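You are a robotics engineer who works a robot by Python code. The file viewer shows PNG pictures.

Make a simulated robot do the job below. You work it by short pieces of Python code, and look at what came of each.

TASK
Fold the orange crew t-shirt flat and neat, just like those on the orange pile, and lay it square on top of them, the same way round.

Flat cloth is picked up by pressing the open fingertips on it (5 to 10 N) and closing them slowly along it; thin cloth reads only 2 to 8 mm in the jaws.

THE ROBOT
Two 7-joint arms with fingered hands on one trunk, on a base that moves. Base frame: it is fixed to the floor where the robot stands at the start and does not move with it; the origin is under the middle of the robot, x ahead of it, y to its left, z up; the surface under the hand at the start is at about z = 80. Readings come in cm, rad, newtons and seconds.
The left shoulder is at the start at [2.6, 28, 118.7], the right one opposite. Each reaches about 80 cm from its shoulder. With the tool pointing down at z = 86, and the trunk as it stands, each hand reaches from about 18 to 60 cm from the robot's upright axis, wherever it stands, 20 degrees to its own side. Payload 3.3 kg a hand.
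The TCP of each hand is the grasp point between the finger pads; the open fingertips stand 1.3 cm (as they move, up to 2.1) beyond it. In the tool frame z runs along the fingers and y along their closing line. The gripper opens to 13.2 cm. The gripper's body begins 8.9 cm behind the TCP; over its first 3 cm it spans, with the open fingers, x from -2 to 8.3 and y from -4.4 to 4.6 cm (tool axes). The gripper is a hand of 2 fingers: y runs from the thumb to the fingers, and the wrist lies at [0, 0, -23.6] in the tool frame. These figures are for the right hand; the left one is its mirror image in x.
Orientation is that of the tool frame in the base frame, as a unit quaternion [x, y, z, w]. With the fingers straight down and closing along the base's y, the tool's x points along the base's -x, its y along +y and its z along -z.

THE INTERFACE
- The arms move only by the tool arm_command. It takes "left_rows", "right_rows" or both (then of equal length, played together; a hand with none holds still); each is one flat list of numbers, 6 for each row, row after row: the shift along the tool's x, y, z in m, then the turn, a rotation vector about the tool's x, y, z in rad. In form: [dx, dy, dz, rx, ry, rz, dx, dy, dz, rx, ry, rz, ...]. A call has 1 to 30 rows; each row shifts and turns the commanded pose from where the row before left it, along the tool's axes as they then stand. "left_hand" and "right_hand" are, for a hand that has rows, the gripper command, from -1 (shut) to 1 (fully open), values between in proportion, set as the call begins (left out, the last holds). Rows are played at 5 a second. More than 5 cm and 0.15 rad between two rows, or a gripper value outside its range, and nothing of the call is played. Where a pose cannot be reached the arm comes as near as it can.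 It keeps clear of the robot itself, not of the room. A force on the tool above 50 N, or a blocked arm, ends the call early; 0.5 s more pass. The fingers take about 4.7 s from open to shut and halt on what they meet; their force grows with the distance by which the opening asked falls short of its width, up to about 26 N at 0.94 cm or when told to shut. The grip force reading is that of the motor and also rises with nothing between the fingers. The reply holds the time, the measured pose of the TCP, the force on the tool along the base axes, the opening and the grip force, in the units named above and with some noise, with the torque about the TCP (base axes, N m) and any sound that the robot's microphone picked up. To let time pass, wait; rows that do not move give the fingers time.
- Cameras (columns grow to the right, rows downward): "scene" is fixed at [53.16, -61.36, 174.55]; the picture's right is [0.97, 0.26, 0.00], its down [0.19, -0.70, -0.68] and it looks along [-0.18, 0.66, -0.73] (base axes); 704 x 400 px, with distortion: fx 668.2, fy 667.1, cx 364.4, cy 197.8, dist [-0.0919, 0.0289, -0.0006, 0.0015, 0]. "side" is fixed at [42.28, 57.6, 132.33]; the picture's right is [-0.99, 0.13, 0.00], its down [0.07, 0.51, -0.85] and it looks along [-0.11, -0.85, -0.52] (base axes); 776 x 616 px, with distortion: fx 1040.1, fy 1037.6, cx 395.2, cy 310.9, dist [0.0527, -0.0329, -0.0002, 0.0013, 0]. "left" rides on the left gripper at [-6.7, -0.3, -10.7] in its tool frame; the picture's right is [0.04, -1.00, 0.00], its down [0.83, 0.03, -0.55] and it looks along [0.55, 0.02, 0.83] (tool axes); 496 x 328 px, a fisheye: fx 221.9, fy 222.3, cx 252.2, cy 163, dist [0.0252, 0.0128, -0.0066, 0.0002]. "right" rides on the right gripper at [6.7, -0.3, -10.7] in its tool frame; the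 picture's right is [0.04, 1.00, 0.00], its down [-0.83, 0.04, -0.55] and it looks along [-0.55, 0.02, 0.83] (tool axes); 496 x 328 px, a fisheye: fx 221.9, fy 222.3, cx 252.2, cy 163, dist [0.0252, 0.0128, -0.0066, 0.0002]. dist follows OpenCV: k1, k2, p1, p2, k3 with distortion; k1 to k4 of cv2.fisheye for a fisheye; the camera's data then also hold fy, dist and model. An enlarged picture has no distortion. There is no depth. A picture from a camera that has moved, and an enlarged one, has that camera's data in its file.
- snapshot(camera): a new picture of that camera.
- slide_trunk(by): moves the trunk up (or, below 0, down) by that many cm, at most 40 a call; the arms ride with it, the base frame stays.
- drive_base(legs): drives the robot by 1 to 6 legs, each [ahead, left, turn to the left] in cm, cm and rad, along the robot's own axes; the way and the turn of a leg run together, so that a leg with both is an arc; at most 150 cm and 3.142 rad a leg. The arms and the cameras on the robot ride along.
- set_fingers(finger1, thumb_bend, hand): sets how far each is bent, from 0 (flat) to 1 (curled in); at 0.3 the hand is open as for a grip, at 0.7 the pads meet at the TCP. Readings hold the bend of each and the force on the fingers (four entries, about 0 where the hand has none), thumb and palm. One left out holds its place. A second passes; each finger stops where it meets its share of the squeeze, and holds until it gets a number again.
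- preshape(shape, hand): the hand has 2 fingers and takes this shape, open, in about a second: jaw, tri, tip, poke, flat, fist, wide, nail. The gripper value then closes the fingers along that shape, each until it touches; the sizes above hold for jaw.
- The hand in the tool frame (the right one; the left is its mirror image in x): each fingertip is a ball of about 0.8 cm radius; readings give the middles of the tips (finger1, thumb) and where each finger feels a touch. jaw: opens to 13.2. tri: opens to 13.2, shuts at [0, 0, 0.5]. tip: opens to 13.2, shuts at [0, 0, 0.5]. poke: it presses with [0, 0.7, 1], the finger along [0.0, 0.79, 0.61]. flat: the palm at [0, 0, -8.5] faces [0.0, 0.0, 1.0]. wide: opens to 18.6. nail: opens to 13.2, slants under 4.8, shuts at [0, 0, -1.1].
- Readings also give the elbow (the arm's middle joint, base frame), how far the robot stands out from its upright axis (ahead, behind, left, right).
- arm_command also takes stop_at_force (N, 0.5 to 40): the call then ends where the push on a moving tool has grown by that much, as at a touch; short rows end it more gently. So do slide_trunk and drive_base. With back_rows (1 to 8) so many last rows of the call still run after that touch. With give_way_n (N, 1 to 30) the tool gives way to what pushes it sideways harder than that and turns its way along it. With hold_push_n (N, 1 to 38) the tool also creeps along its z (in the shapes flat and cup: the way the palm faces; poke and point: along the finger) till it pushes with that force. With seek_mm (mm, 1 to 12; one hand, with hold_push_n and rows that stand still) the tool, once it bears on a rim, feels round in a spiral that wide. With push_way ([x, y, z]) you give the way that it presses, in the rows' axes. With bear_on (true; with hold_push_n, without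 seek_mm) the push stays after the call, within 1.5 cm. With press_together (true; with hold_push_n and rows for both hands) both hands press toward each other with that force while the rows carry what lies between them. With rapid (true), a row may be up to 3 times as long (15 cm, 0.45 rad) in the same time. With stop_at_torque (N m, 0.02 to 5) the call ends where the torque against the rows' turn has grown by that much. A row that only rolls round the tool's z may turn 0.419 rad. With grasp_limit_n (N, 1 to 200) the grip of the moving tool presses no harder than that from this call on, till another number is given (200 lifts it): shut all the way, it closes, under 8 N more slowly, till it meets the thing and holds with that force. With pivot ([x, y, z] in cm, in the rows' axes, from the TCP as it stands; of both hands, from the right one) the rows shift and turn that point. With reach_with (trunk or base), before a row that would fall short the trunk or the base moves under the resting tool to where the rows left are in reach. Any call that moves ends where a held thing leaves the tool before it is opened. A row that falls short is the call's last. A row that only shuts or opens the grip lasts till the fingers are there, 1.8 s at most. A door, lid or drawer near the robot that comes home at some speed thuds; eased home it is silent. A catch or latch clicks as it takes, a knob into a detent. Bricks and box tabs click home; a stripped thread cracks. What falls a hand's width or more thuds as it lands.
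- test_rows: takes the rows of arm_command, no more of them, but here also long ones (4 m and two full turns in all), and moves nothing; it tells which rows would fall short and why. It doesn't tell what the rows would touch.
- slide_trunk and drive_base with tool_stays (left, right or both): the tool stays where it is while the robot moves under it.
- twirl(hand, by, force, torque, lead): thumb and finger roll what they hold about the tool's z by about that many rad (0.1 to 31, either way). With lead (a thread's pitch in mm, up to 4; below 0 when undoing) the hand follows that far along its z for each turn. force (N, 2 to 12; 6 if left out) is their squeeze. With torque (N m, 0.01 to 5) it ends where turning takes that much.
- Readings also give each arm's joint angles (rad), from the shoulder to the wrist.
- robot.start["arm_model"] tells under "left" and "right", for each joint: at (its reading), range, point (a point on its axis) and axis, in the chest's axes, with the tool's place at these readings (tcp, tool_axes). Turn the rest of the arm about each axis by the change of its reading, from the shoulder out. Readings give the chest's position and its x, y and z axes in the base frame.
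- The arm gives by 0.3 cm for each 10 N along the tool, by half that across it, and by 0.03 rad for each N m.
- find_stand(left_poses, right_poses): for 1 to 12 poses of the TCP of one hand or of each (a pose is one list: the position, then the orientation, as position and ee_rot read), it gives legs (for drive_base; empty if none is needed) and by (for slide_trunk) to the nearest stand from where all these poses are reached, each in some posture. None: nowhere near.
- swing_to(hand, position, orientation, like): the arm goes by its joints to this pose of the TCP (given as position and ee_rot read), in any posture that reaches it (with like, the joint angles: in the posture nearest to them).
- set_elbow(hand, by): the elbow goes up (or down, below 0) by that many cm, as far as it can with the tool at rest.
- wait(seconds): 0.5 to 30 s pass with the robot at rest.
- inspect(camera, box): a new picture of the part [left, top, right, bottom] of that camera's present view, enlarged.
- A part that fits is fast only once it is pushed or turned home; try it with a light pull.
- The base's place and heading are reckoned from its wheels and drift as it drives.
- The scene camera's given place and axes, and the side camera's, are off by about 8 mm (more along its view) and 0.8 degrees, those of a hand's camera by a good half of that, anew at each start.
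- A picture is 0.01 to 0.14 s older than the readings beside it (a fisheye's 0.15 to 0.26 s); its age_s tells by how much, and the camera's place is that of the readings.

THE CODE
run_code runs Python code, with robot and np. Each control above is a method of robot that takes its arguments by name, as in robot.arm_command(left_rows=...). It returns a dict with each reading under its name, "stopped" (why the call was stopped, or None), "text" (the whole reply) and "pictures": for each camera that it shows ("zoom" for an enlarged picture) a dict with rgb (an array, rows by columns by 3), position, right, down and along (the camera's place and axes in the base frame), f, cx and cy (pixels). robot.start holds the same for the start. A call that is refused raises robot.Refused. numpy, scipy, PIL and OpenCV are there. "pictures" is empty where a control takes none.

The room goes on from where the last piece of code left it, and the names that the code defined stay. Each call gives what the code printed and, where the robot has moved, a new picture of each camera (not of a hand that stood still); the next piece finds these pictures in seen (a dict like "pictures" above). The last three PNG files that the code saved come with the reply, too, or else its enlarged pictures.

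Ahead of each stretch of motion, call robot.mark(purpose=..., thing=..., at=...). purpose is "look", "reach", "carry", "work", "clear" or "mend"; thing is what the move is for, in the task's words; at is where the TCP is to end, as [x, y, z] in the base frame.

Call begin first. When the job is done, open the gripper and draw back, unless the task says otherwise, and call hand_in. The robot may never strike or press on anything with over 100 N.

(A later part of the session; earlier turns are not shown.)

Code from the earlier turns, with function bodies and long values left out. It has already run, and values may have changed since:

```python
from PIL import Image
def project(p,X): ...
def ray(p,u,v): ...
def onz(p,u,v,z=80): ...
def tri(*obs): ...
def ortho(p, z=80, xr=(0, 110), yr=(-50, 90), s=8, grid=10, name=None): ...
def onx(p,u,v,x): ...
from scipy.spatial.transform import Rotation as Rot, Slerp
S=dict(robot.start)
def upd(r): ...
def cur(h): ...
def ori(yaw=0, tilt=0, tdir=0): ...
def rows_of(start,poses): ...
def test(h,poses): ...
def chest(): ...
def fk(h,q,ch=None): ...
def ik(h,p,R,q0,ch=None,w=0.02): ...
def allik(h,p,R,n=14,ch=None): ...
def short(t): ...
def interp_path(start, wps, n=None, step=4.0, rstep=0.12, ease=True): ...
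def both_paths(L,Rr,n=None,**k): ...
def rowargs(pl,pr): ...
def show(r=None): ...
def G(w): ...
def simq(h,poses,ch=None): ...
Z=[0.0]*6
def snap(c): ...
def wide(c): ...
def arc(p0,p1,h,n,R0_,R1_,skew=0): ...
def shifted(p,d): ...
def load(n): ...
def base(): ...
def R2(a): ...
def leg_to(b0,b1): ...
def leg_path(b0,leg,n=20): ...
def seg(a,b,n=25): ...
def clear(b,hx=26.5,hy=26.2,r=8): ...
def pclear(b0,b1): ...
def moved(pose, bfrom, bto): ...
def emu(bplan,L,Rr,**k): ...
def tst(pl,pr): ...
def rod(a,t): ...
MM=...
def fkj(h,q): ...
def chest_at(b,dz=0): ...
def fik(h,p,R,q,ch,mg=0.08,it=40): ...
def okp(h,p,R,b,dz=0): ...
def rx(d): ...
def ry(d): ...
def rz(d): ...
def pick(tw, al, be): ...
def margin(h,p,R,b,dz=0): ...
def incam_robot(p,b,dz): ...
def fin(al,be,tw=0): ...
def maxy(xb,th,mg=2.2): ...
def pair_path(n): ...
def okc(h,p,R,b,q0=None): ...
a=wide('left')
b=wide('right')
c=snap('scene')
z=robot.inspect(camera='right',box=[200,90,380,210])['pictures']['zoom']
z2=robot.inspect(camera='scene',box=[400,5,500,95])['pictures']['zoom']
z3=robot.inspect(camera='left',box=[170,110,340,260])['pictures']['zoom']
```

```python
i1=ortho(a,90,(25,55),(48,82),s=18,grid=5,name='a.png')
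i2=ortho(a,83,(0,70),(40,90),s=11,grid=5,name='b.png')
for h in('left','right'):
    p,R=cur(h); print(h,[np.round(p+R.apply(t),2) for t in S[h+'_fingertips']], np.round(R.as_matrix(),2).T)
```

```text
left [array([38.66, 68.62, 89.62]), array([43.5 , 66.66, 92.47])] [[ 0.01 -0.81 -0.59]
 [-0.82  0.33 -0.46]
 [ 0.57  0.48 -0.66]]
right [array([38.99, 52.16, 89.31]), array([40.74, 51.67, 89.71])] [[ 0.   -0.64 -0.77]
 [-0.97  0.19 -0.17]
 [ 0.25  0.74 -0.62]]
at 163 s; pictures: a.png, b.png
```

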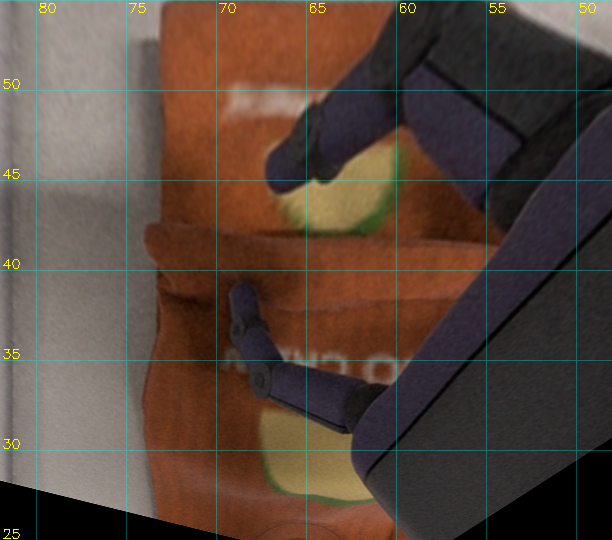

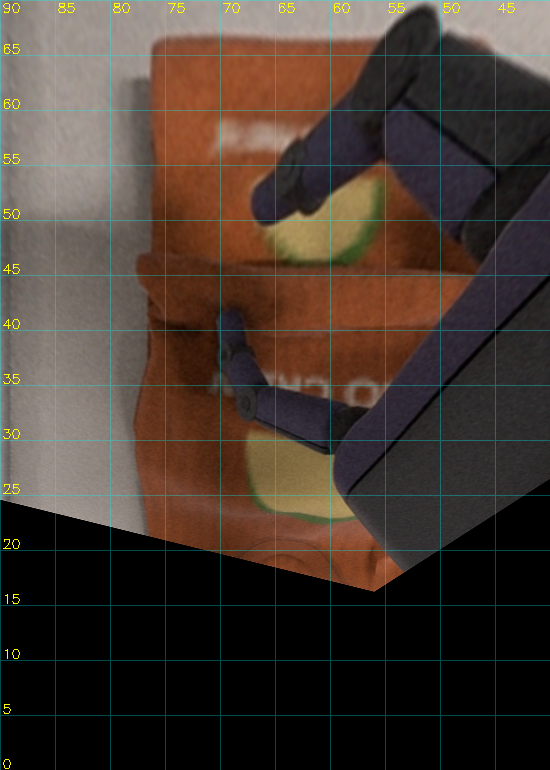

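```python
b0=base()
def maxx(h,y,z,R,b,x0=34,x1=72):
    best=None
    for x in np.arange(x0,x1,1.0):
        if okp(h,[x,y,z],R,b): best=x
        elif best is not None: break
    return best
for th in (42.2,36,30):
    b=np.array([b0[0],b0[1],np.radians(th)])
    print('th',th,'clear',round(clear(b),1))
    for al in (35,25,15,5):
        print('  L al',al,[ (be,maxx('left',62,89.3,fin(al,be),b)) for be in (20,30,40,50)])
    print('  R',[((al,be),maxx('right',51.5,88.3,fin(al,be),b)) for al,be in((15,50),(5,60),(-5,60),(-5,70))])
```

```text
Traceback (most recent call last):
  File "code83", line 10, in <module>
    print('th',th,'clear',round(clear(b),1))
                          ~~~~~^^^^^^^^^^^^
TypeError: type dict doesn't define __round__ method
at 163 s; pictures: none, as the robot has not moved
```

```python
for th in (42.2,36,30):
    b=np.array([b0[0],b0[1],np.radians(th)])
    print('th',th,'clear',clear(b))
    for al in (35,25,15,5):
        print('  L al',al,[ (be,maxx('left',62,89.3,fin(al,be),b)) for be in (20,30,40,50)])
    print('  R',[((al,be),maxx('right',51.5,88.3,fin(al,be),b)) for al,be in((15,50),(5,60),(-5,60),(-5,70))])
```

```text
th 42.2 clear {'bin': 2.1122855010633774, 'leg': 10.16340519994478}
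  L al 35 [(20, np.float64(42.0)), (30, np.float64(43.0)), (40, np.float64(44.0)), (50, np.float64(45.0))]
  L al 25 [(20, np.float64(38.0)), (30, np.float64(39.0)), (40, np.float64(40.0)), (50, np.float64(40.0))]
  L al 15 [(20, None), (30, np.float64(35.0)), (40, np.float64(36.0)), (50, np.float64(35.0))]
  L al 5 [(20, None), (30, None), (40, None), (50, None)]
  R [((15, 50), np.float64(46.0)), ((5, 60), np.float64(49.0)), ((-5, 60), np.float64(45.0)), ((-5, 70), np.float64(46.0))]
th 36 clear {'bin': 2.021581038575059, 'leg': 11.082899772053313}
  L al 35 [(20, np.float64(45.0)), (30, np.float64(46.0)), (40, np.float64(47.0)), (50, np.float64(48.0))]
  L al 25 [(20, np.float64(41.0)), (30, np.float64(43.0)), (40, np.float64(44.0)), (50, np.float64(44.0))]
  L al 15 [(20, np.float64(36.0)), (30, np.float64(38.0)), (40, np.float64(39.0)), (50, np.float64(39.0))]
  L al 5 [(20, None), (30, None), (40, np.float64(34.0)), (50, np.float64(34.0))]
  R [((15, 50), None), ((5, 60), np.float64(39.0)), ((-5, 60), np.float64(35.0)), ((-5, 70), np.float64(39.0))]
th 30 clear {'bin': 2.2382094908561214, 'leg': 11.557543220595225}
  L al 35 [(20, np.float64(48.0)), (30, np.float64(50.0)), (40, np.float64(50.0)), (50, np.float64(51.0))]
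  L al 25 [(20, np.float64(44.0)), (30, np.float64(46.0)), (40, np.float64(47.0)), (50, np.float64(47.0))]
  L al 15 [(20, np.float64(40.0)), (30, np.float64(41.0)), (40, np.float64(42.0)), (50, np.float64(43.0))]
  L al 5 [(20, np.float64(34.0)), (30, np.float64(36.0)), (40, np.float64(37.0)), (50, np.float64(38.0))]
  R [((15, 50), None), ((5, 60), None), ((-5, 60), None), ((-5, 70), None)]
at 163 s; pictures: none, as the robot has not moved
```

```python
def aty(p,u,v,y):
    d=ray(p,u,v); d=d[1] if isinstance(d,tuple) else d
    o=np.array(p['position']); return o+d*(y-o[1])/d[1]
for nm,(u,v) in dict(ridge=(315,157),pinchtop=(347,163),outer=(383,290),bottom=(280,408),dip=(215,260),top_far=(150,185),tipb=(270,180)).items():
    print(nm,[np.round(aty(z,495-u,495-v,y),1) for y in (48.5,52,62,72)])
```

```text
ridge [array([38.3, 48.5, 91.3]), array([38.6, 52. , 91.2]), array([39.5, 62. , 91. ]), array([40.4, 72. , 90.8])]
pinchtop [array([38.8, 48.5, 91.3]), array([39.4, 52. , 91.2]), array([40.8, 62. , 91. ]), array([42.3, 72. , 90.8])]
outer [array([39.9, 48.5, 89.1]), array([40.9, 52. , 88.3]), array([43.5, 62. , 85.8]), array([46.2, 72. , 83.3])]
bottom [array([38.5, 48.5, 86.7]), array([38.9, 52. , 84.9]), array([40. , 62. , 79.9]), array([41.2, 72. , 74.8])]
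dip [array([36.9, 48.5, 89.2]), array([36.7, 52. , 88.4]), array([36.2, 62. , 86. ]), array([35.6, 72. , 83.6])]
top_far [array([35.7, 48.5, 90.3]), array([35.1, 52. , 89.8]), array([33.2, 62. , 88.6]), array([31.3, 72. , 87.4])]
tipb [array([37.6, 48.5, 90.7]), array([37.7, 52. , 90.5]), array([37.8, 62. , 89.7]), array([38. , 72. , 88.9])]
at 163 s; pictures: none, as the robot has not moved
```

```python
pl,pr=both_paths([([40.1,64.5,90.6],fin(31,38)),([40.3,61.6,89.8],fin(28,40))],None,n=8)
t=tst(pl,pr); print(t)
if 'every row' in ' '.join(t).lower():
    robot.mark(purpose='reach',thing='middle of the folded t-shirt\'s fold edge',at=[40.3,61.6,89.8])
    r=upd(robot.arm_command(**rowargs(pl,pr),left_hand=G(5.2))); show(r)
    a=wide('left'); Image.fromarray(a['rgb']).save('a.png')
    z=robot.inspect(camera='right',box=[200,90,380,210])['pictures']['zoom']
    Image.fromarray(z['rgb'][::-1,::-1]).save('b.png')
    z2=robot.inspect(camera='scene',box=[400,5,500,95])['pictures']['zoom']
    Image.fromarray(z2['rgb']).save('c.png')
```

```text
['every row is in reach']
stopped: None t 164.8 base [-1.66, 2.48, 0.737] chest [-0.53, 3.57, 112.45]
left [40.18, 61.43, 89.82] F [0.2, -0.4, 0.4] w 5.19 gf 0.1 q [ 1.74 -0.04 -2.01  0.73 -0.87 -0.28 -1.67] el [5.7, 41.9, 114.7]
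right [39.93, 51.5, 89.83] F [-0.7, 1.1, -1.1] w 0.14 gf 26.2 q [ 1.75 -0.24 -2.07  0.87 -0.54 -0.18  0.53] el [33.6, 9.2, 114.6]
at 166 s; pictures: scene, left, side, a.png, b.png, c.png
```

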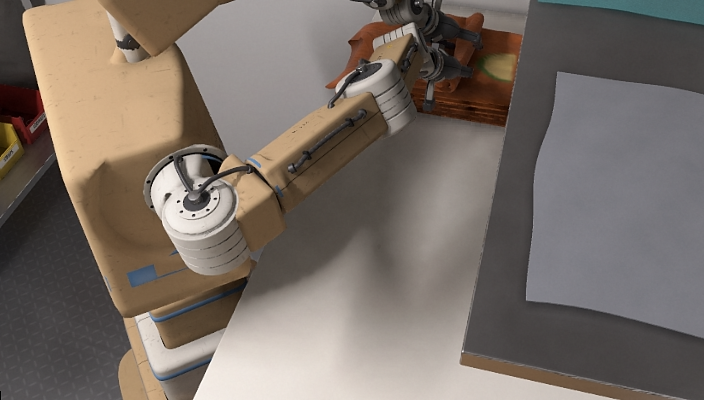

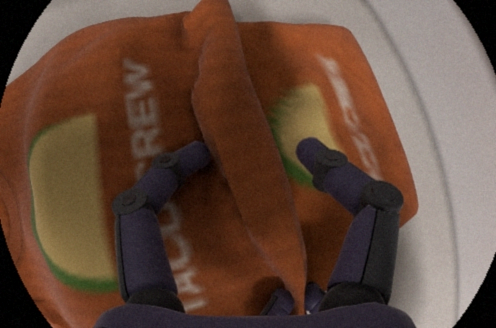

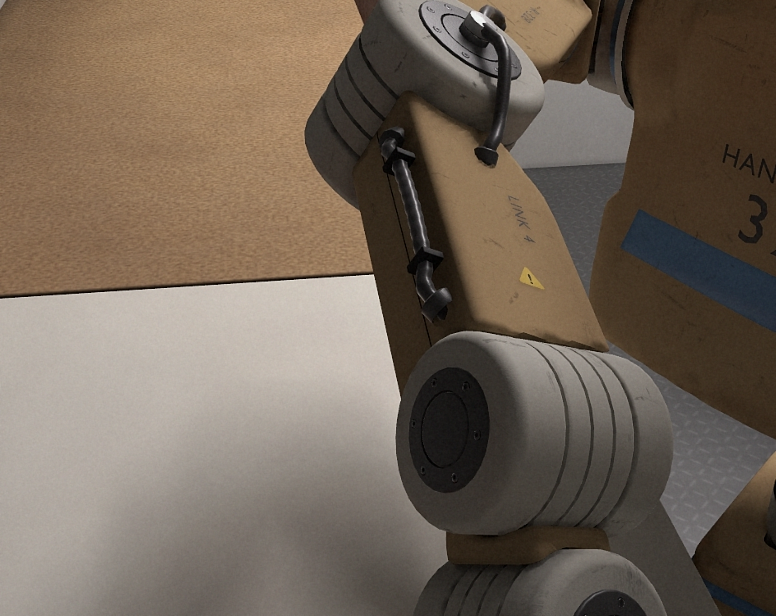

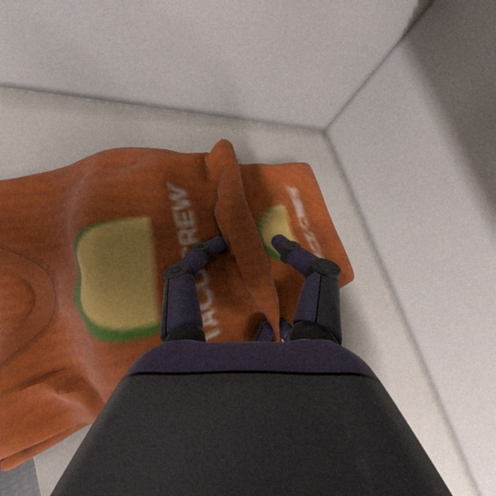

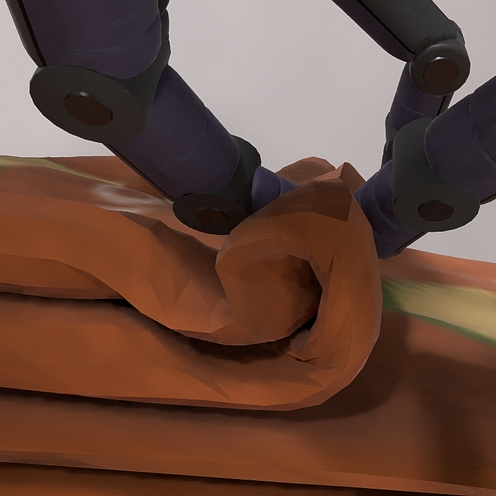

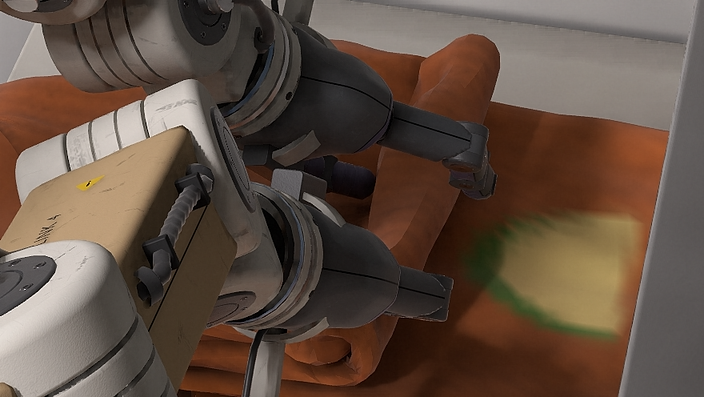

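```python
robot.mark(purpose='reach',thing='middle of the folded t-shirt\'s fold edge',at=[40.2,61.5,89.8])
r=upd(robot.arm_command(left_rows=Z*8,left_hand=-1)); show(r)
a=wide('left'); ortho(a,88,(5,68),(42,84),s=13,grid=5,name='a.png')
z=robot.inspect(camera='right',box=[200,90,380,210])['pictures']['zoom']
Image.fromarray(z['rgb'][::-1,::-1]).save('b.png')
z2=robot.inspect(camera='scene',box=[400,5,500,95])['pictures']['zoom']
Image.fromarray(z2['rgb']).save('c.png')
```

```text
stopped: None t 169.7 base [-1.66, 2.48, 0.737] chest [-0.53, 3.57, 112.45]
left [40.18, 61.44, 89.75] F [-0.1, -0.7, 0.4] w 0.0 gf 25.4 q [ 1.74 -0.04 -2.01  0.73 -0.87 -0.28 -1.67] el [5.7, 41.9, 114.6]
right [39.94, 51.5, 89.83] F [-0.8, 1.4, -1.1] w 0.14 gf 25.8 q [ 1.75 -0.24 -2.07  0.87 -0.54 -0.18  0.53] el [33.6, 9.2, 114.6]
at 170 s; pictures: scene, left, side, a.png, b.png, c.png
```

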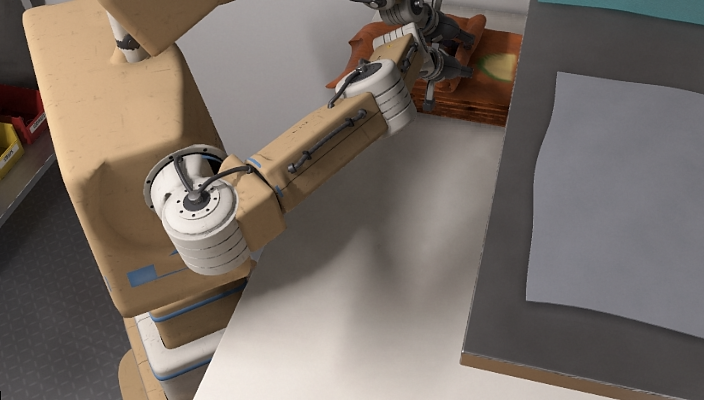

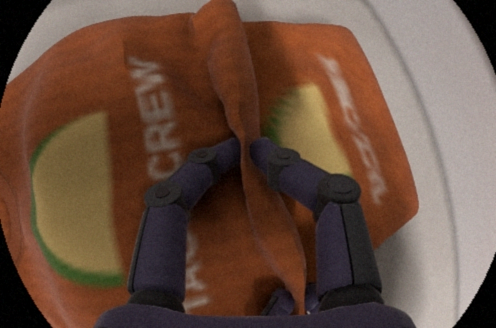

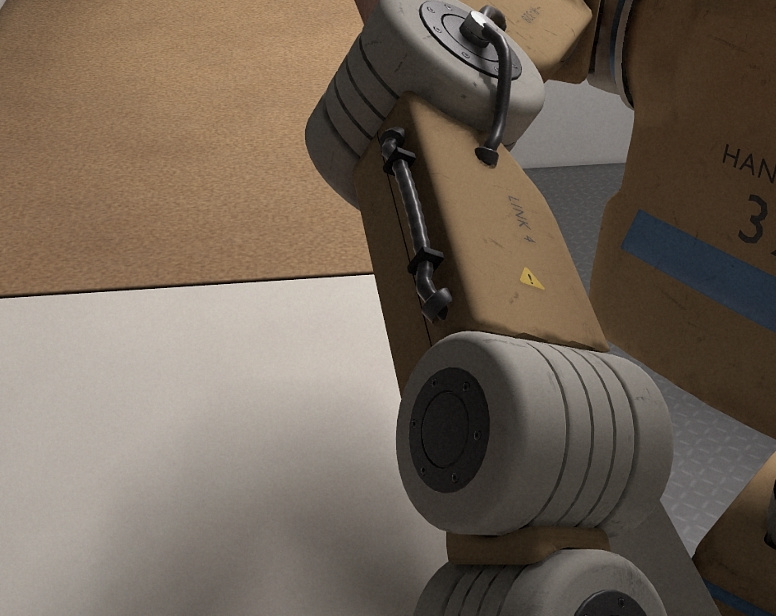

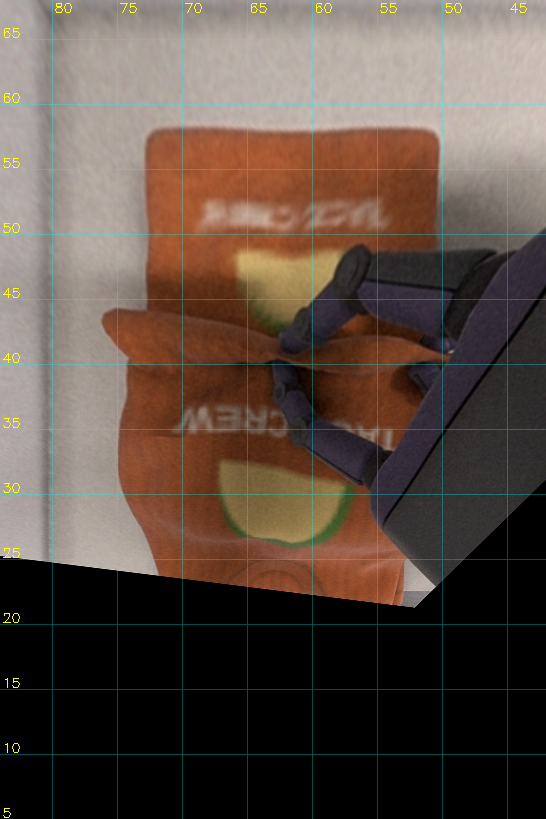

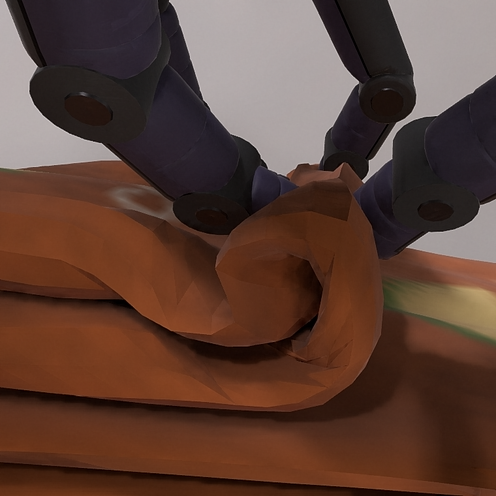

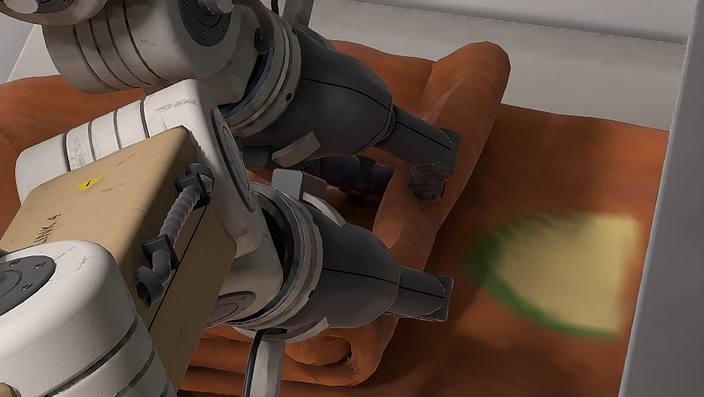

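```python
def fin2(al,be,tau): return fin(al,be)*Rot.from_euler('z',tau,degrees=True)
RR=fin2(-3,62,38)
print(np.round(RR.as_matrix().T,2))
pl,pr=both_paths([([42.7,61.7,88.9],fin(33,44))],[([44.0,51.5,88.4],RR)],n=11)
t=tst(pl,pr); print(t)
if 'every row' in ' '.join(t).lower():
    robot.mark(purpose='work',thing='fold edge of the t-shirt',at=[44.0,51.5,88.4])
    r=upd(robot.arm_command(**rowargs(pl,pr))); show(r)
    a=wide('left'); Image.fromarray(a['rgb']).save('a.png')
    z=wide('right')
    Image.fromarray(z['rgb'][::-1,::-1]).save('b.png')
    z2=robot.inspect(camera='scene',box=[400,5,520,105])['pictures']['zoom']
    Image.fromarray(z2['rgb']).save('c.png')
```

```text
[[-0.61 -0.4  -0.68]
 [-0.79  0.25  0.56]
 [-0.05  0.88 -0.47]]
['every row is in reach']
stopped: None t 173.5 base [-1.66, 2.48, 0.737] chest [-0.48, 3.54, 112.45]
left [42.59, 61.65, 88.95] F [0.5, -1.9, 0.6] w 0.0 gf 25.7 q [ 1.68 -0.07 -2.07  0.66 -0.72 -0.3  -1.72] el [6.3, 41.3, 112.9]
right [44.07, 51.53, 88.36] F [-0.9, 2.6, -0.4] w 0.12 gf 26.1 q [ 1.47 -0.02 -1.78  0.66 -0.23  0.2   0.66] el [38.3, 5.4, 107.5]
at 174 s; pictures: scene, right, left, side, a.png, b.png, c.png
```

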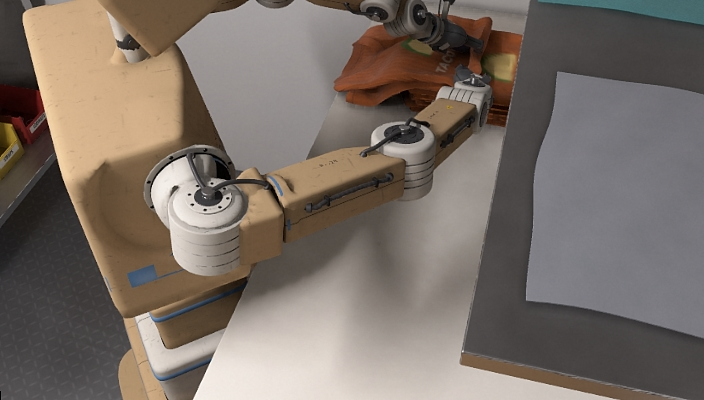

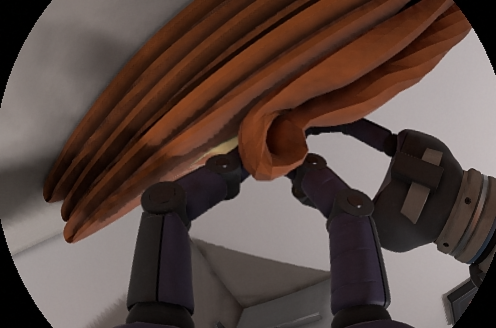

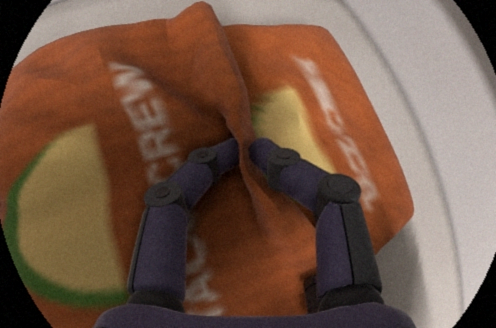

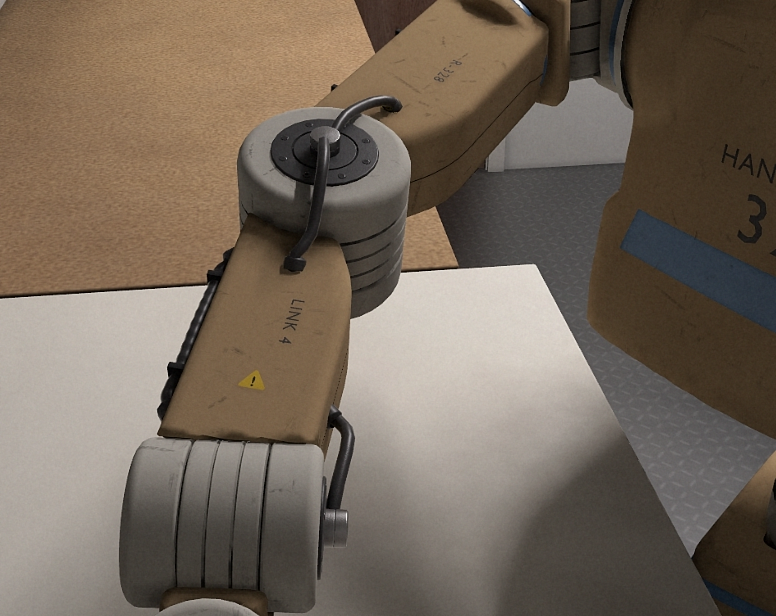

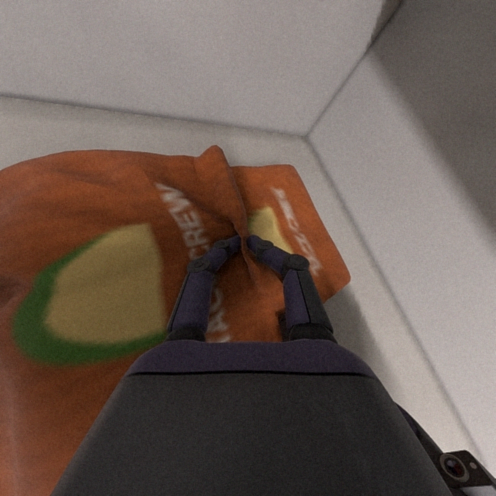

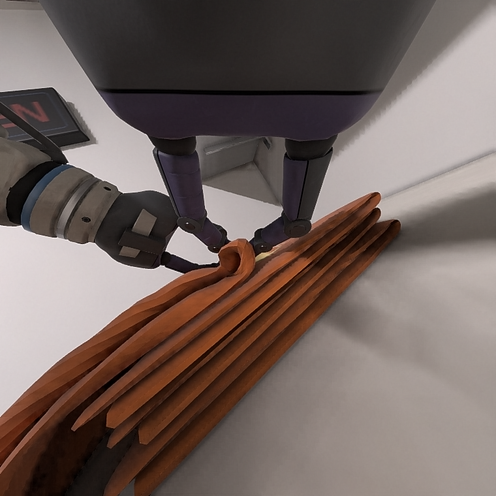

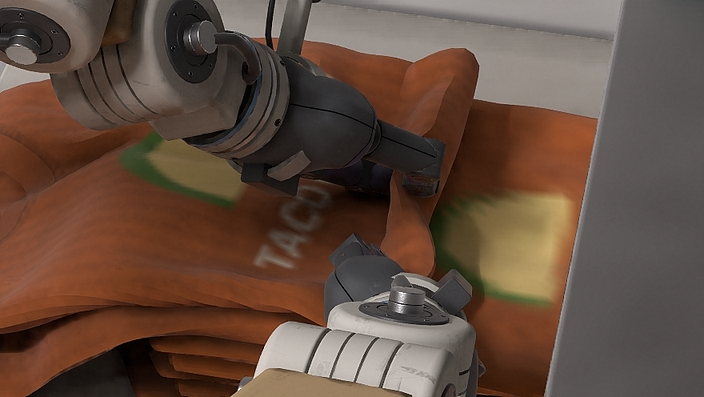

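```python
show()
z=robot.inspect(camera='right',box=[180,80,380,213])['pictures']['zoom']
im=Image.fromarray(z['rgb'][::-1,::-1]).rotate(-38,expand=False); im.save('a.png')
a=wide('left'); ortho(a,88,(15,68),(42,84),s=13,grid=5,name='b.png')
z2=robot.inspect(camera='scene',box=[320,0,540,130])['pictures']['zoom']
Image.fromarray(z2['rgb']).save('c.png')
```

```text
stopped: None t 173.5 base [-1.66, 2.48, 0.737] chest [-0.48, 3.54, 112.45]
left [42.59, 61.65, 88.95] F [0.5, -1.9, 0.6] w 0.0 gf 25.7 q [ 1.68 -0.07 -2.07  0.66 -0.72 -0.3  -1.72] el [6.3, 41.3, 112.9]
right [44.07, 51.53, 88.36] F [-0.9, 2.6, -0.4] w 0.12 gf 26.1 q [ 1.47 -0.02 -1.78  0.66 -0.23  0.2   0.66] el [38.3, 5.4, 107.5]
at 174 s; pictures: a.png, b.png, c.png
```

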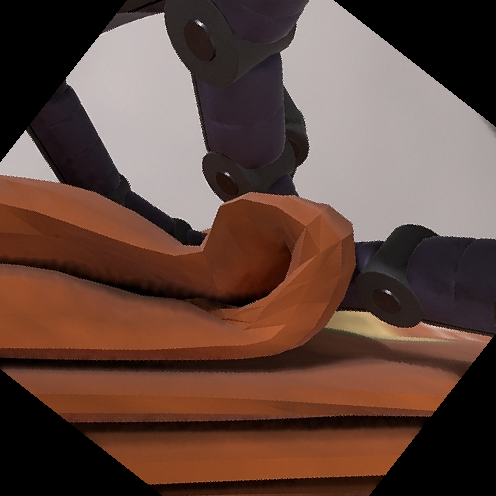

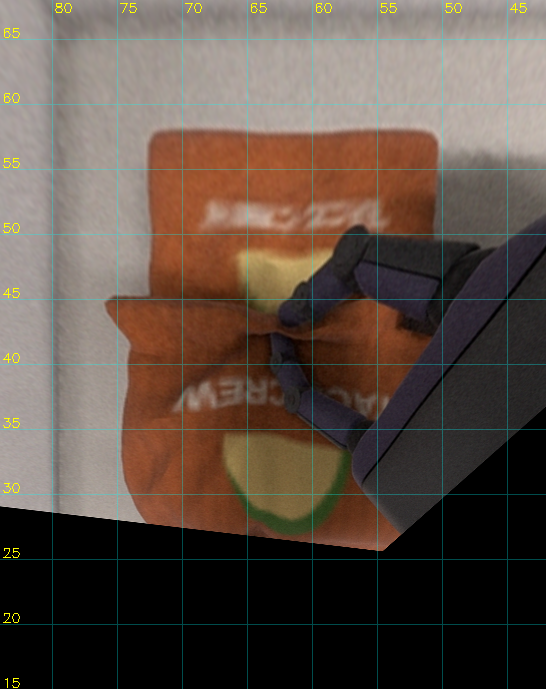

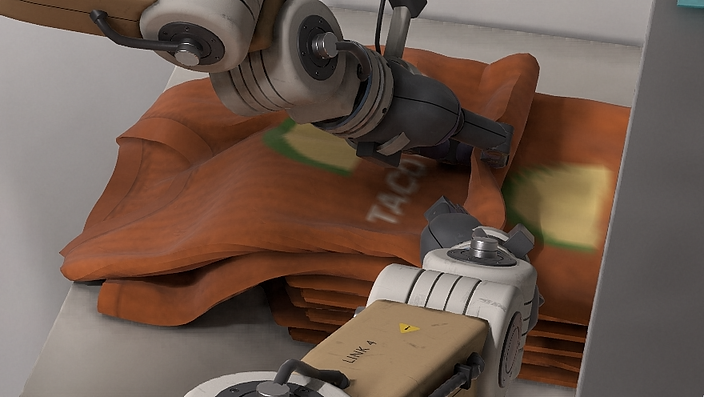

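```python
p0,Rr0=cur('right')
path=interp_path((p0,Rr0),[([44.8,50.0,92.0],Rr0),([43.0,41,97.5],fin2(5,55,28)),([35,21,101],fin2(22,42,5))],n=17)
pr=[(p0,Rr0)]*6+path
t=tst(None,pr); print(t)
if 'every row' in ' '.join(t).lower():
    robot.mark(purpose='clear',thing='corner of the t-shirt',at=[35,21,101])
    r=upd(robot.arm_command(**rowargs(None,pr),right_hand=G(4.0))); show(r)
    a=wide('left'); ortho(a,88,(15,68),(42,84),s=13,grid=5,name='b.png')
    z2=robot.inspect(camera='scene',box=[320,0,540,130])['pictures']['zoom']
    Image.fromarray(z2['rgb']).save('c.png')
```

```text
['every row is in reach']
stopped: None t 179.9 base [-1.66, 2.48, 0.737] chest [-0.54, 3.42, 112.48]
left [42.58, 61.63, 88.96] F [0.1, -0.4, 0.5] w 0.0 gf 26.2 q [ 1.68 -0.07 -2.07  0.65 -0.72 -0.3  -1.73] el [6.3, 41.2, 112.8]
right [34.9, 21.03, 101.09] F [-0.7, 1.0, -0.8] w 4.01 gf 0.1 q [ 2.45  0.26 -1.82  2.48 -1.22 -0.28  1.65] el [37.5, -6.6, 133.2]
at 180 s; pictures: scene, right, side, b.png, c.png
```

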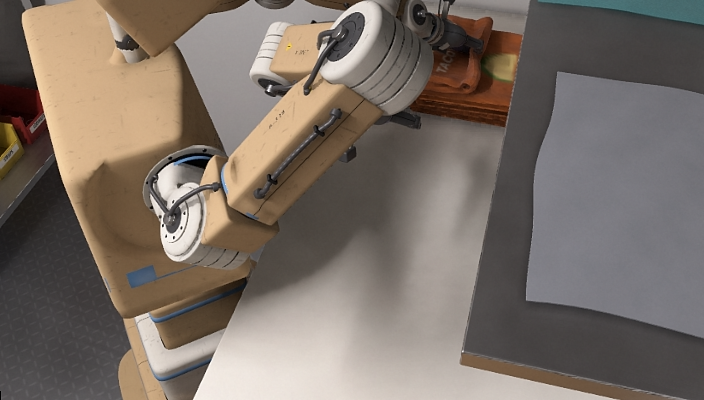

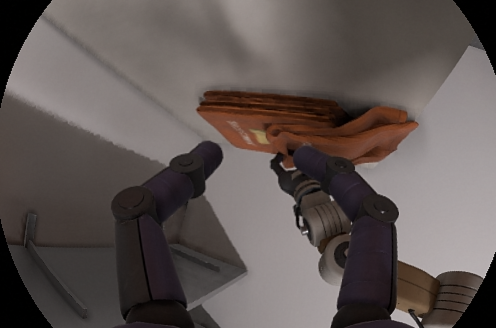

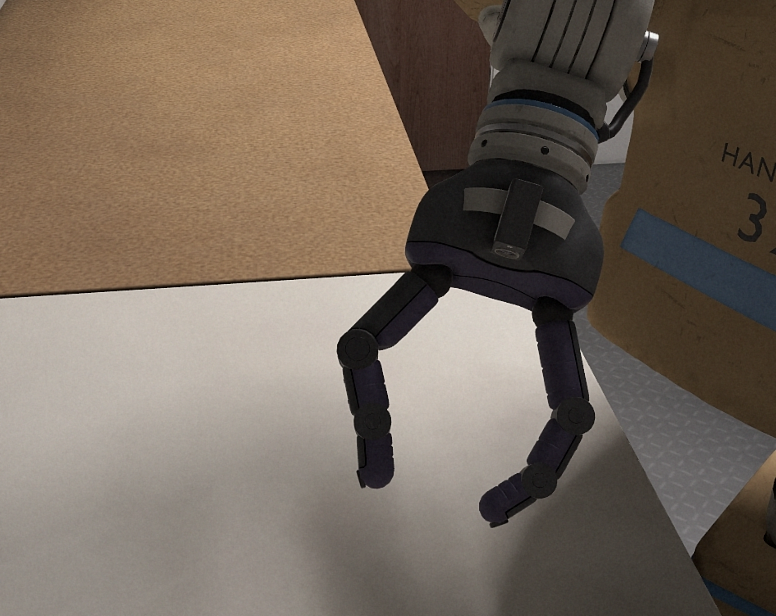

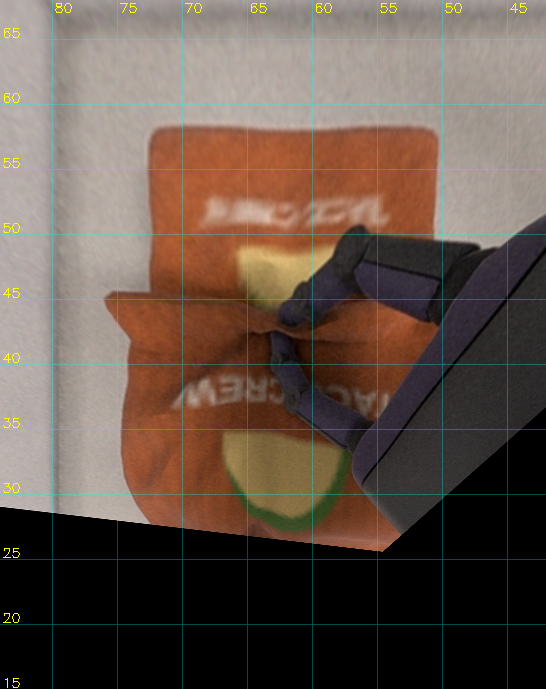

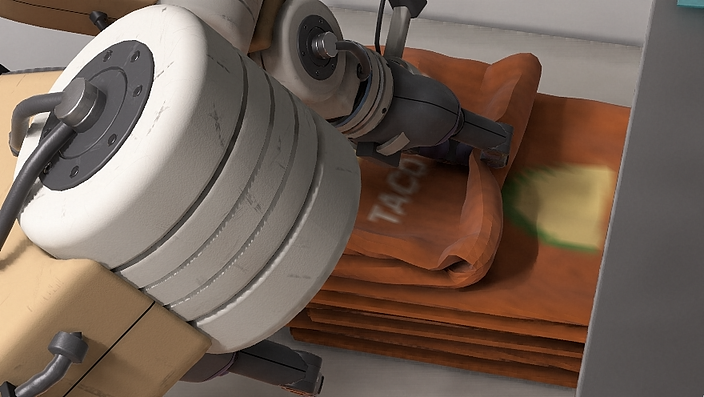

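```python
b0=base()
for th in (-10,-20,-30):
  for yb in (2.5,6,9):
    b=np.array([-1.6,yb,np.radians(th)])
    print('th',th,'yb',yb,{k:round(v,1) for k,v in clear(b).items()},pclear(b0,b),'start',okp('left',*cur('left'),b),
      [((al,be),maxx('left',62,88,fin(al,be),b,x0=50)) for al,be in((15,45),(5,45),(-5,45))], 'fork', [maxx('left',y,87.5,ori(0,40,0),b,x0=50) for y in (53,62,71)])
```

```text
th -10 yb 2.5 {'bin': 9.6, 'leg': 5.0} {'bin': 2.0, 'leg': 5.0} start True [((15, 45), np.float64(62.0)), ((5, 45), np.float64(57.0)), ((-5, 45), None)] fork [np.float64(71.0), np.float64(53.0), np.float64(50.0)]
th -10 yb 6 {'bin': 6.2, 'leg': 8.4} {'bin': 1.5, 'leg': 8.4} start False [((15, 45), np.float64(62.0)), ((5, 45), np.float64(57.0)), ((-5, 45), None)] fork [np.float64(71.0), np.float64(52.0), np.float64(51.0)]
th -10 yb 9 {'bin': 3.2, 'leg': 11.4} {'bin': 0.6, 'leg': 10.2} start False [((15, 45), np.float64(63.0)), ((5, 45), np.float64(58.0)), ((-5, 45), None)] fork [np.float64(71.0), np.float64(52.0), np.float64(52.0)]
th -20 yb 2.5 {'bin': 8.3, 'leg': 3.9} {'bin': 2.0, 'leg': 3.9} start True [((15, 45), np.float64(66.0)), ((5, 45), np.float64(61.0)), ((-5, 45), None)] fork [np.float64(62.0), np.float64(60.0), np.float64(58.0)]
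th -20 yb 6 {'bin': 5.1, 'leg': 7.1} {'bin': 1.6, 'leg': 7.1} start True [((15, 45), np.float64(67.0)), ((5, 45), np.float64(62.0)), ((-5, 45), None)] fork [np.float64(71.0), np.float64(61.0), np.float64(59.0)]
th -20 yb 9 {'bin': 2.2, 'leg': 9.9} {'bin': 1.0, 'leg': 9.9} start True [((15, 45), np.float64(67.0)), ((5, 45), np.float64(62.0)), ((-5, 45), None)] fork [np.float64(71.0), np.float64(62.0), np.float64(60.0)]
th -30 yb 2.5 {'bin': 6.0, 'leg': 5.2} {'bin': 2.0, 'leg': 3.9} start False [((15, 45), np.float64(57.0)), ((5, 45), np.float64(64.0)), ((-5, 45), np.float64(59.0))] fork [np.float64(70.0), np.float64(69.0), np.float64(62.0)]
th -30 yb 6 {'bin': 3.0, 'leg': 7.8} {'bin': 1.7, 'leg': 6.8} start False [((15, 45), np.float64(52.0)), ((5, 45), np.float64(65.0)), ((-5, 45), None)] fork [np.float64(70.0), np.float64(69.0), np.float64(66.0)]
th -30 yb 9 {'bin': 0.4, 'leg': 10.3} {'bin': 0.4, 'leg': 9.3} start False [((15, 45), np.float64(71.0)), ((5, 45), np.float64(66.0)), ((-5, 45), None)] fork [np.float64(70.0), np.float64(70.0), np.float64(69.0)]
at 180 s; pictures: none, as the robot has not moved
```

```python
B=np.array([-1.6,4.0,np.radians(-22)])
print(pclear(b0,B)); print(np.round(MM['left'][5],2).T)
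q=np.array(S['left_joint angles']); p,R=cur('left')
for b in list(leg_path(b0,leg_to(b0,B)))[::2]+[B]:
    q,n,ps=fik('left',p,R,q,chest_at(b,0)); print(np.round([b[0],b[1],np.degrees(b[2])],1),np.round(q,2),round(n,2),np.round(ps[3],0))
for pp,RR in interp_path((p,R),[([52,62,88.6],fin(20,45)),([61,62,88.1],fin2(6,48,15))],n=8):
    q,n,ps=fik('left',pp,RR,q,chest_at(B,0)); print(np.round(pp,1),np.round(q,2),round(n,2),np.round(ps[3],0),np.round(ps[5],0))
```

```text
{'bin': 1.9, 'leg': 5.2}
[[-1.15 -0.4  -2.57  0.03 -1.47 -2.01 -3.  ]
 [ 2.97  2.57  2.57  2.51  1.47  2.01  3.  ]]
[-1.7  2.5 42.2] [ 1.66 -0.09 -2.07  0.59 -0.71 -0.27 -1.75] 0.04 [  7.  41. 112.]
[-1.7  2.6 35.8] [ 1.73  0.15 -2.06  0.96 -0.78 -0.44 -1.61] 0.01 [  7.  46. 114.]
[-1.8  2.8 29.4] [ 1.78  0.36 -2.06  1.21 -0.85 -0.56 -1.5 ] 0.04 [  8.  49. 116.]
[-1.8  2.9 23. ] [ 1.82  0.55 -2.07  1.42 -0.92 -0.65 -1.4 ] 0.02 [  9.  52. 116.]
[-1.8  3.1 16.5] [ 1.86  0.73 -2.09  1.59 -1.01 -0.73 -1.31] 0.01 [ 10.  54. 117.]
[-1.8  3.2 10.1] [ 1.91  0.92 -2.12  1.75 -1.09 -0.79 -1.23] 0.01 [ 11.  56. 117.]
[-1.8  3.4  3.7] [ 1.96  1.12 -2.15  1.89 -1.19 -0.85 -1.16] 0.01 [ 12.  57. 116.]
[-1.8  3.6 -2.7] [ 2.04  1.33 -2.17  2.02 -1.29 -0.91 -1.13] 0.02 [ 13.  59. 115.]
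[-1.8  3.7 -9.2] [ 1.4   1.59 -1.46  2.12 -1.39 -0.96 -1.17] 0.16 [ 13.  59. 112.]
[ -1.7   3.9 -15.6] [ 1.38  1.81 -1.5   2.22 -1.31 -0.96 -1.18] 0.0 [ 13.  59. 114.]
[ -1.6   4.  -22. ] [ 1.39  2.07 -1.59  2.29 -1.12 -0.96 -1.32] 0.0 [ 12.  58. 115.]
[ -1.6   4.  -22. ] [ 1.39  2.07 -1.59  2.29 -1.12 -0.96 -1.32] 0.0 [ 12.  58. 115.]
[43.9 61.7 88.9] [ 1.36  1.98 -1.53  2.23 -1.25 -0.94 -1.21] 0.0 [ 14.  58. 115.] [ 32.  48. 104.]
[47.2 61.9 88.8] [ 1.06  1.8  -1.22  2.06 -1.39 -0.86 -1.07] 0.04 [ 20.  57. 116.] [ 37.  47. 104.]
[50.4 62.  88.7] [ 0.09  1.76 -0.32  1.87 -1.39 -0.75 -1.02] 0.01 [ 25.  54. 117.] [ 41.  47. 104.]
[53.2 62.  88.5] [-0.58  1.83  0.3   1.66 -1.38 -0.65 -1.07] 0.0 [ 29.  52. 118.] [ 46.  46. 104.]
[55.8 62.  88.4] [-0.81  2.02  0.35  1.46 -1.28 -0.45 -1.13] 0.0 [ 33.  48. 119.] [ 50.  46. 104.]
[58.2 62.  88.3] [-1.    2.17  0.39  1.22 -1.23 -0.28 -1.23] 0.03 [ 36.  44. 119.] [ 54.  45. 104.]
[60.3 62.  88.2] [-1.07  2.49 -0.1   1.13 -0.9   0.17 -1.05] 0.61 [ 39.  37. 120.] [ 57.  45. 104.]
[61.  62.  88.1] [-1.07  2.49 -0.09  1.11 -0.92  0.18 -1.1 ] 1.55 [ 39.  37. 120.] [ 57.  45. 105.]
at 180 s; pictures: none, as the robot has not moved
```

```python
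B=np.array([-1.6,4.5,np.radians(-14)])
print(pclear(b0,B))
q=np.array(S['left_joint angles']); p,R=cur('left')
for b in list(leg_path(b0,leg_to(b0,B)))[::1]+[B]:
    q,n,ps=fik('left',p,R,q,chest_at(b,0))
print(np.round(q,2),n)
q0=q.copy()
for wp in ([([52,62,88.6],fin(27,42)),([61,62,88.1],fin(18,42))],[([52,62,88.6],fin(27,35)),([61,62,88.1],fin(18,30))]):
  q=q0.copy()
  for pp,RR in interp_path((p,R),wp,n=8):
    q,n,ps=fik('left',pp,RR,q,chest_at(B,0)); print(np.round(pp,1),np.round(q,2),round(n,2),np.round(ps[3],0),np.round(ps[5],0))
```

```text
{'bin': 1.8, 'leg': 6.2}
[ 0.57  1.79 -0.82  2.23 -1.25 -0.94 -1.03] 0.01644556468647538
[43.6 61.7 88.9] [ 0.57  1.74 -0.77  2.18 -1.3  -0.92 -1.04] 0.0 [ 15.  59. 116.] [ 31.  48. 104.]
[46.2 61.8 88.8] [ 0.35  1.64 -0.45  2.05 -1.39 -0.9  -1.1 ] 0.04 [ 17.  59. 114.] [ 34.  48. 104.]
[49.  62.  88.7] [ 2.22  1.49 -2.29  1.9  -1.39 -0.86 -1.16] 0.04 [ 20.  58. 114.] [ 38.  48. 104.]
[51.8 62.  88.6] [ 2.18  1.36 -2.32  1.75 -1.3  -0.77 -1.17] 0.0 [ 23.  56. 115.] [ 41.  48. 104.]
[54.6 62.  88.5] [ 2.11  1.21 -2.32  1.57 -1.25 -0.66 -1.18] 0.01 [ 26.  54. 117.] [ 45.  48. 104.]
[57.3 62.  88.3] [ 2.03  1.07 -2.32  1.35 -1.2  -0.54 -1.22] 0.01 [ 29.  51. 117.] [ 49.  47. 105.]
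[60.  62.  88.2] [ 1.93  0.92 -2.31  1.1  -1.17 -0.41 -1.28] 0.01 [ 32.  47. 117.] [ 52.  47. 105.]
[61.  62.  88.1] [ 1.89  0.86 -2.31  0.97 -1.16 -0.34 -1.32] 0.0 [ 33.  46. 116.] [ 54.  47. 105.]
[43.6 61.7 88.9] [ 0.58  1.76 -0.79  2.18 -1.27 -0.9  -1.06] 0.0 [ 15.  59. 117.] [ 31.  48. 104.]
[46.2 61.8 88.8] [ 0.61  1.66 -0.7   2.04 -1.33 -0.84 -1.15] 0.01 [ 17.  59. 115.] [ 34.  49. 104.]
[49.  62.  88.7] [ 0.87  1.55 -0.83  1.87 -1.39 -0.8  -1.27] 0.05 [ 18.  58. 112.] [ 38.  49. 105.]
[51.8 62.  88.6] [ 1.22  1.46 -1.11  1.69 -1.39 -0.76 -1.36] 0.04 [ 21.  57. 112.] [ 41.  50. 106.]
[54.6 62.  88.5] [ 1.43  1.35 -1.29  1.48 -1.39 -0.72 -1.44] 0.02 [ 24.  56. 112.] [ 45.  50. 106.]
[57.3 62.  88.3] [ 1.49  1.22 -1.31  1.22 -1.37 -0.69 -1.56] 0.01 [ 27.  53. 112.] [ 49.  50. 107.]
[60.  62.  88.2] [ 1.54  1.07 -1.32  0.91 -1.32 -0.66 -1.73] 0.02 [ 30.  50. 112.] [ 52.  51. 107.]
[61.  62.  88.1] [ 1.57  1.   -1.33  0.75 -1.29 -0.64 -1.81] 0.01 [ 31.  49. 112.] [ 54.  51. 108.]
at 180 s; pictures: none, as the robot has not moved
```

```python
B=np.array([-1.6,3.5,np.radians(-6)])
print(pclear(b0,B))
q=np.array(S['left_joint angles']); p,R=cur('left')
for b in list(leg_path(b0,leg_to(b0,B)))[::1]+[B]:
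    q,n,ps=fik('left',p,R,q,chest_at(b,0))
print(np.round(q,2),n)
worst=0
for pp,RR in interp_path((p,R),[([52,62,88.6],fin(28,42)),([61.5,62,88.1],fin(20,42))],n=8):
    q,n,ps=fik('left',pp,RR,q,chest_at(B,0)); worst=max(worst,n); print(np.round(pp,1),np.round(q,2),round(n,2))
if worst<0.3 and min(pclear(b0,B).values())>1.6:
    robot.mark(purpose='carry',thing='folded t-shirt',at=[42.6,61.6,89.0])
    r=upd(robot.drive_base(legs=[leg_to(b0,B)],tool_stays='left')); show(r); print(r['text'][:400])
    a=wide('left'); ortho(a,88,(15,68),(42,84),s=13,grid=5,name='b.png')
    z2=robot.inspect(camera='scene',box=[320,0,540,130])['pictures']['zoom']
    Image.fromarray(z2['rgb']).save('c.png')
```

```text
{'bin': 1.9, 'leg': 7.0}
[ 2.1   1.47 -2.19  2.08 -1.35 -0.94 -1.14] 0.0022140408753493776
[43.6 61.7 88.9] [ 2.09  1.43 -2.2   2.03 -1.33 -0.92 -1.15] 0.04
[46.3 61.8 88.8] [ 2.06  1.32 -2.2   1.9  -1.26 -0.85 -1.18] 0.0
[49.2 62.  88.7] [ 2.02  1.22 -2.2   1.74 -1.21 -0.78 -1.21] 0.0
[52.  62.  88.6] [ 1.98  1.11 -2.19  1.58 -1.15 -0.69 -1.25] 0.0
[54.9 62.  88.5] [ 1.93  0.98 -2.18  1.37 -1.13 -0.59 -1.28] 0.0
[57.7 62.  88.3] [ 1.86  0.83 -2.18  1.12 -1.1  -0.48 -1.35] 0.01
[60.5 62.  88.2] [ 1.78  0.67 -2.18  0.78 -1.08 -0.33 -1.45] 0.04
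[61.5 62.  88.1] [ 1.72  0.58 -2.19  0.58 -1.06 -0.24 -1.52] 0.02
stopped: None t 187.1 base [-1.84, 3.59, -0.107] chest [-0.24, 3.5, 112.42]
left [42.45, 61.66, 88.93] F [-1.1, 0.1, 0.8] w 0.0 gf 26.7 q [ 2.04  1.48 -2.11  2.11 -1.4  -0.95 -1.12] el [12.5, 59.1, 113.1]
right [36.68, -11.26, 101.09] F [0.3, 1.2, -1.1] w 4.01 gf 0.1 q [ 2.44  0.27 -1.82  2.48 -1.22 -0.28  1.64] el [17.9, -32.0, 133.11]
time_s: 187.1
left_position: [42.45, 61.66, 88.93]
left_ee_rot: [-0.554, 0.705, 0.066, 0.438]
left_contact_force: [-1.1, 0.1, 0.8]
left_wrist_torque: [-0.04, 0.12, 0.06]
left_gripper_width: 0.0
left_gripper_force: 26.7
left_shape: jaw
left_bend: [0.68, 0.7]
left_finger forces: [0.1, 0.1, 0.1, 0.0, 0.0, 0.1]
left_fingertips: [[-0.06, 1.08, 0.63], [0.05, -0.65, 0.53]]
left_joint angles: [2.04, 1.484
at 188 s; pictures: scene, right, side, b.png, c.png
```

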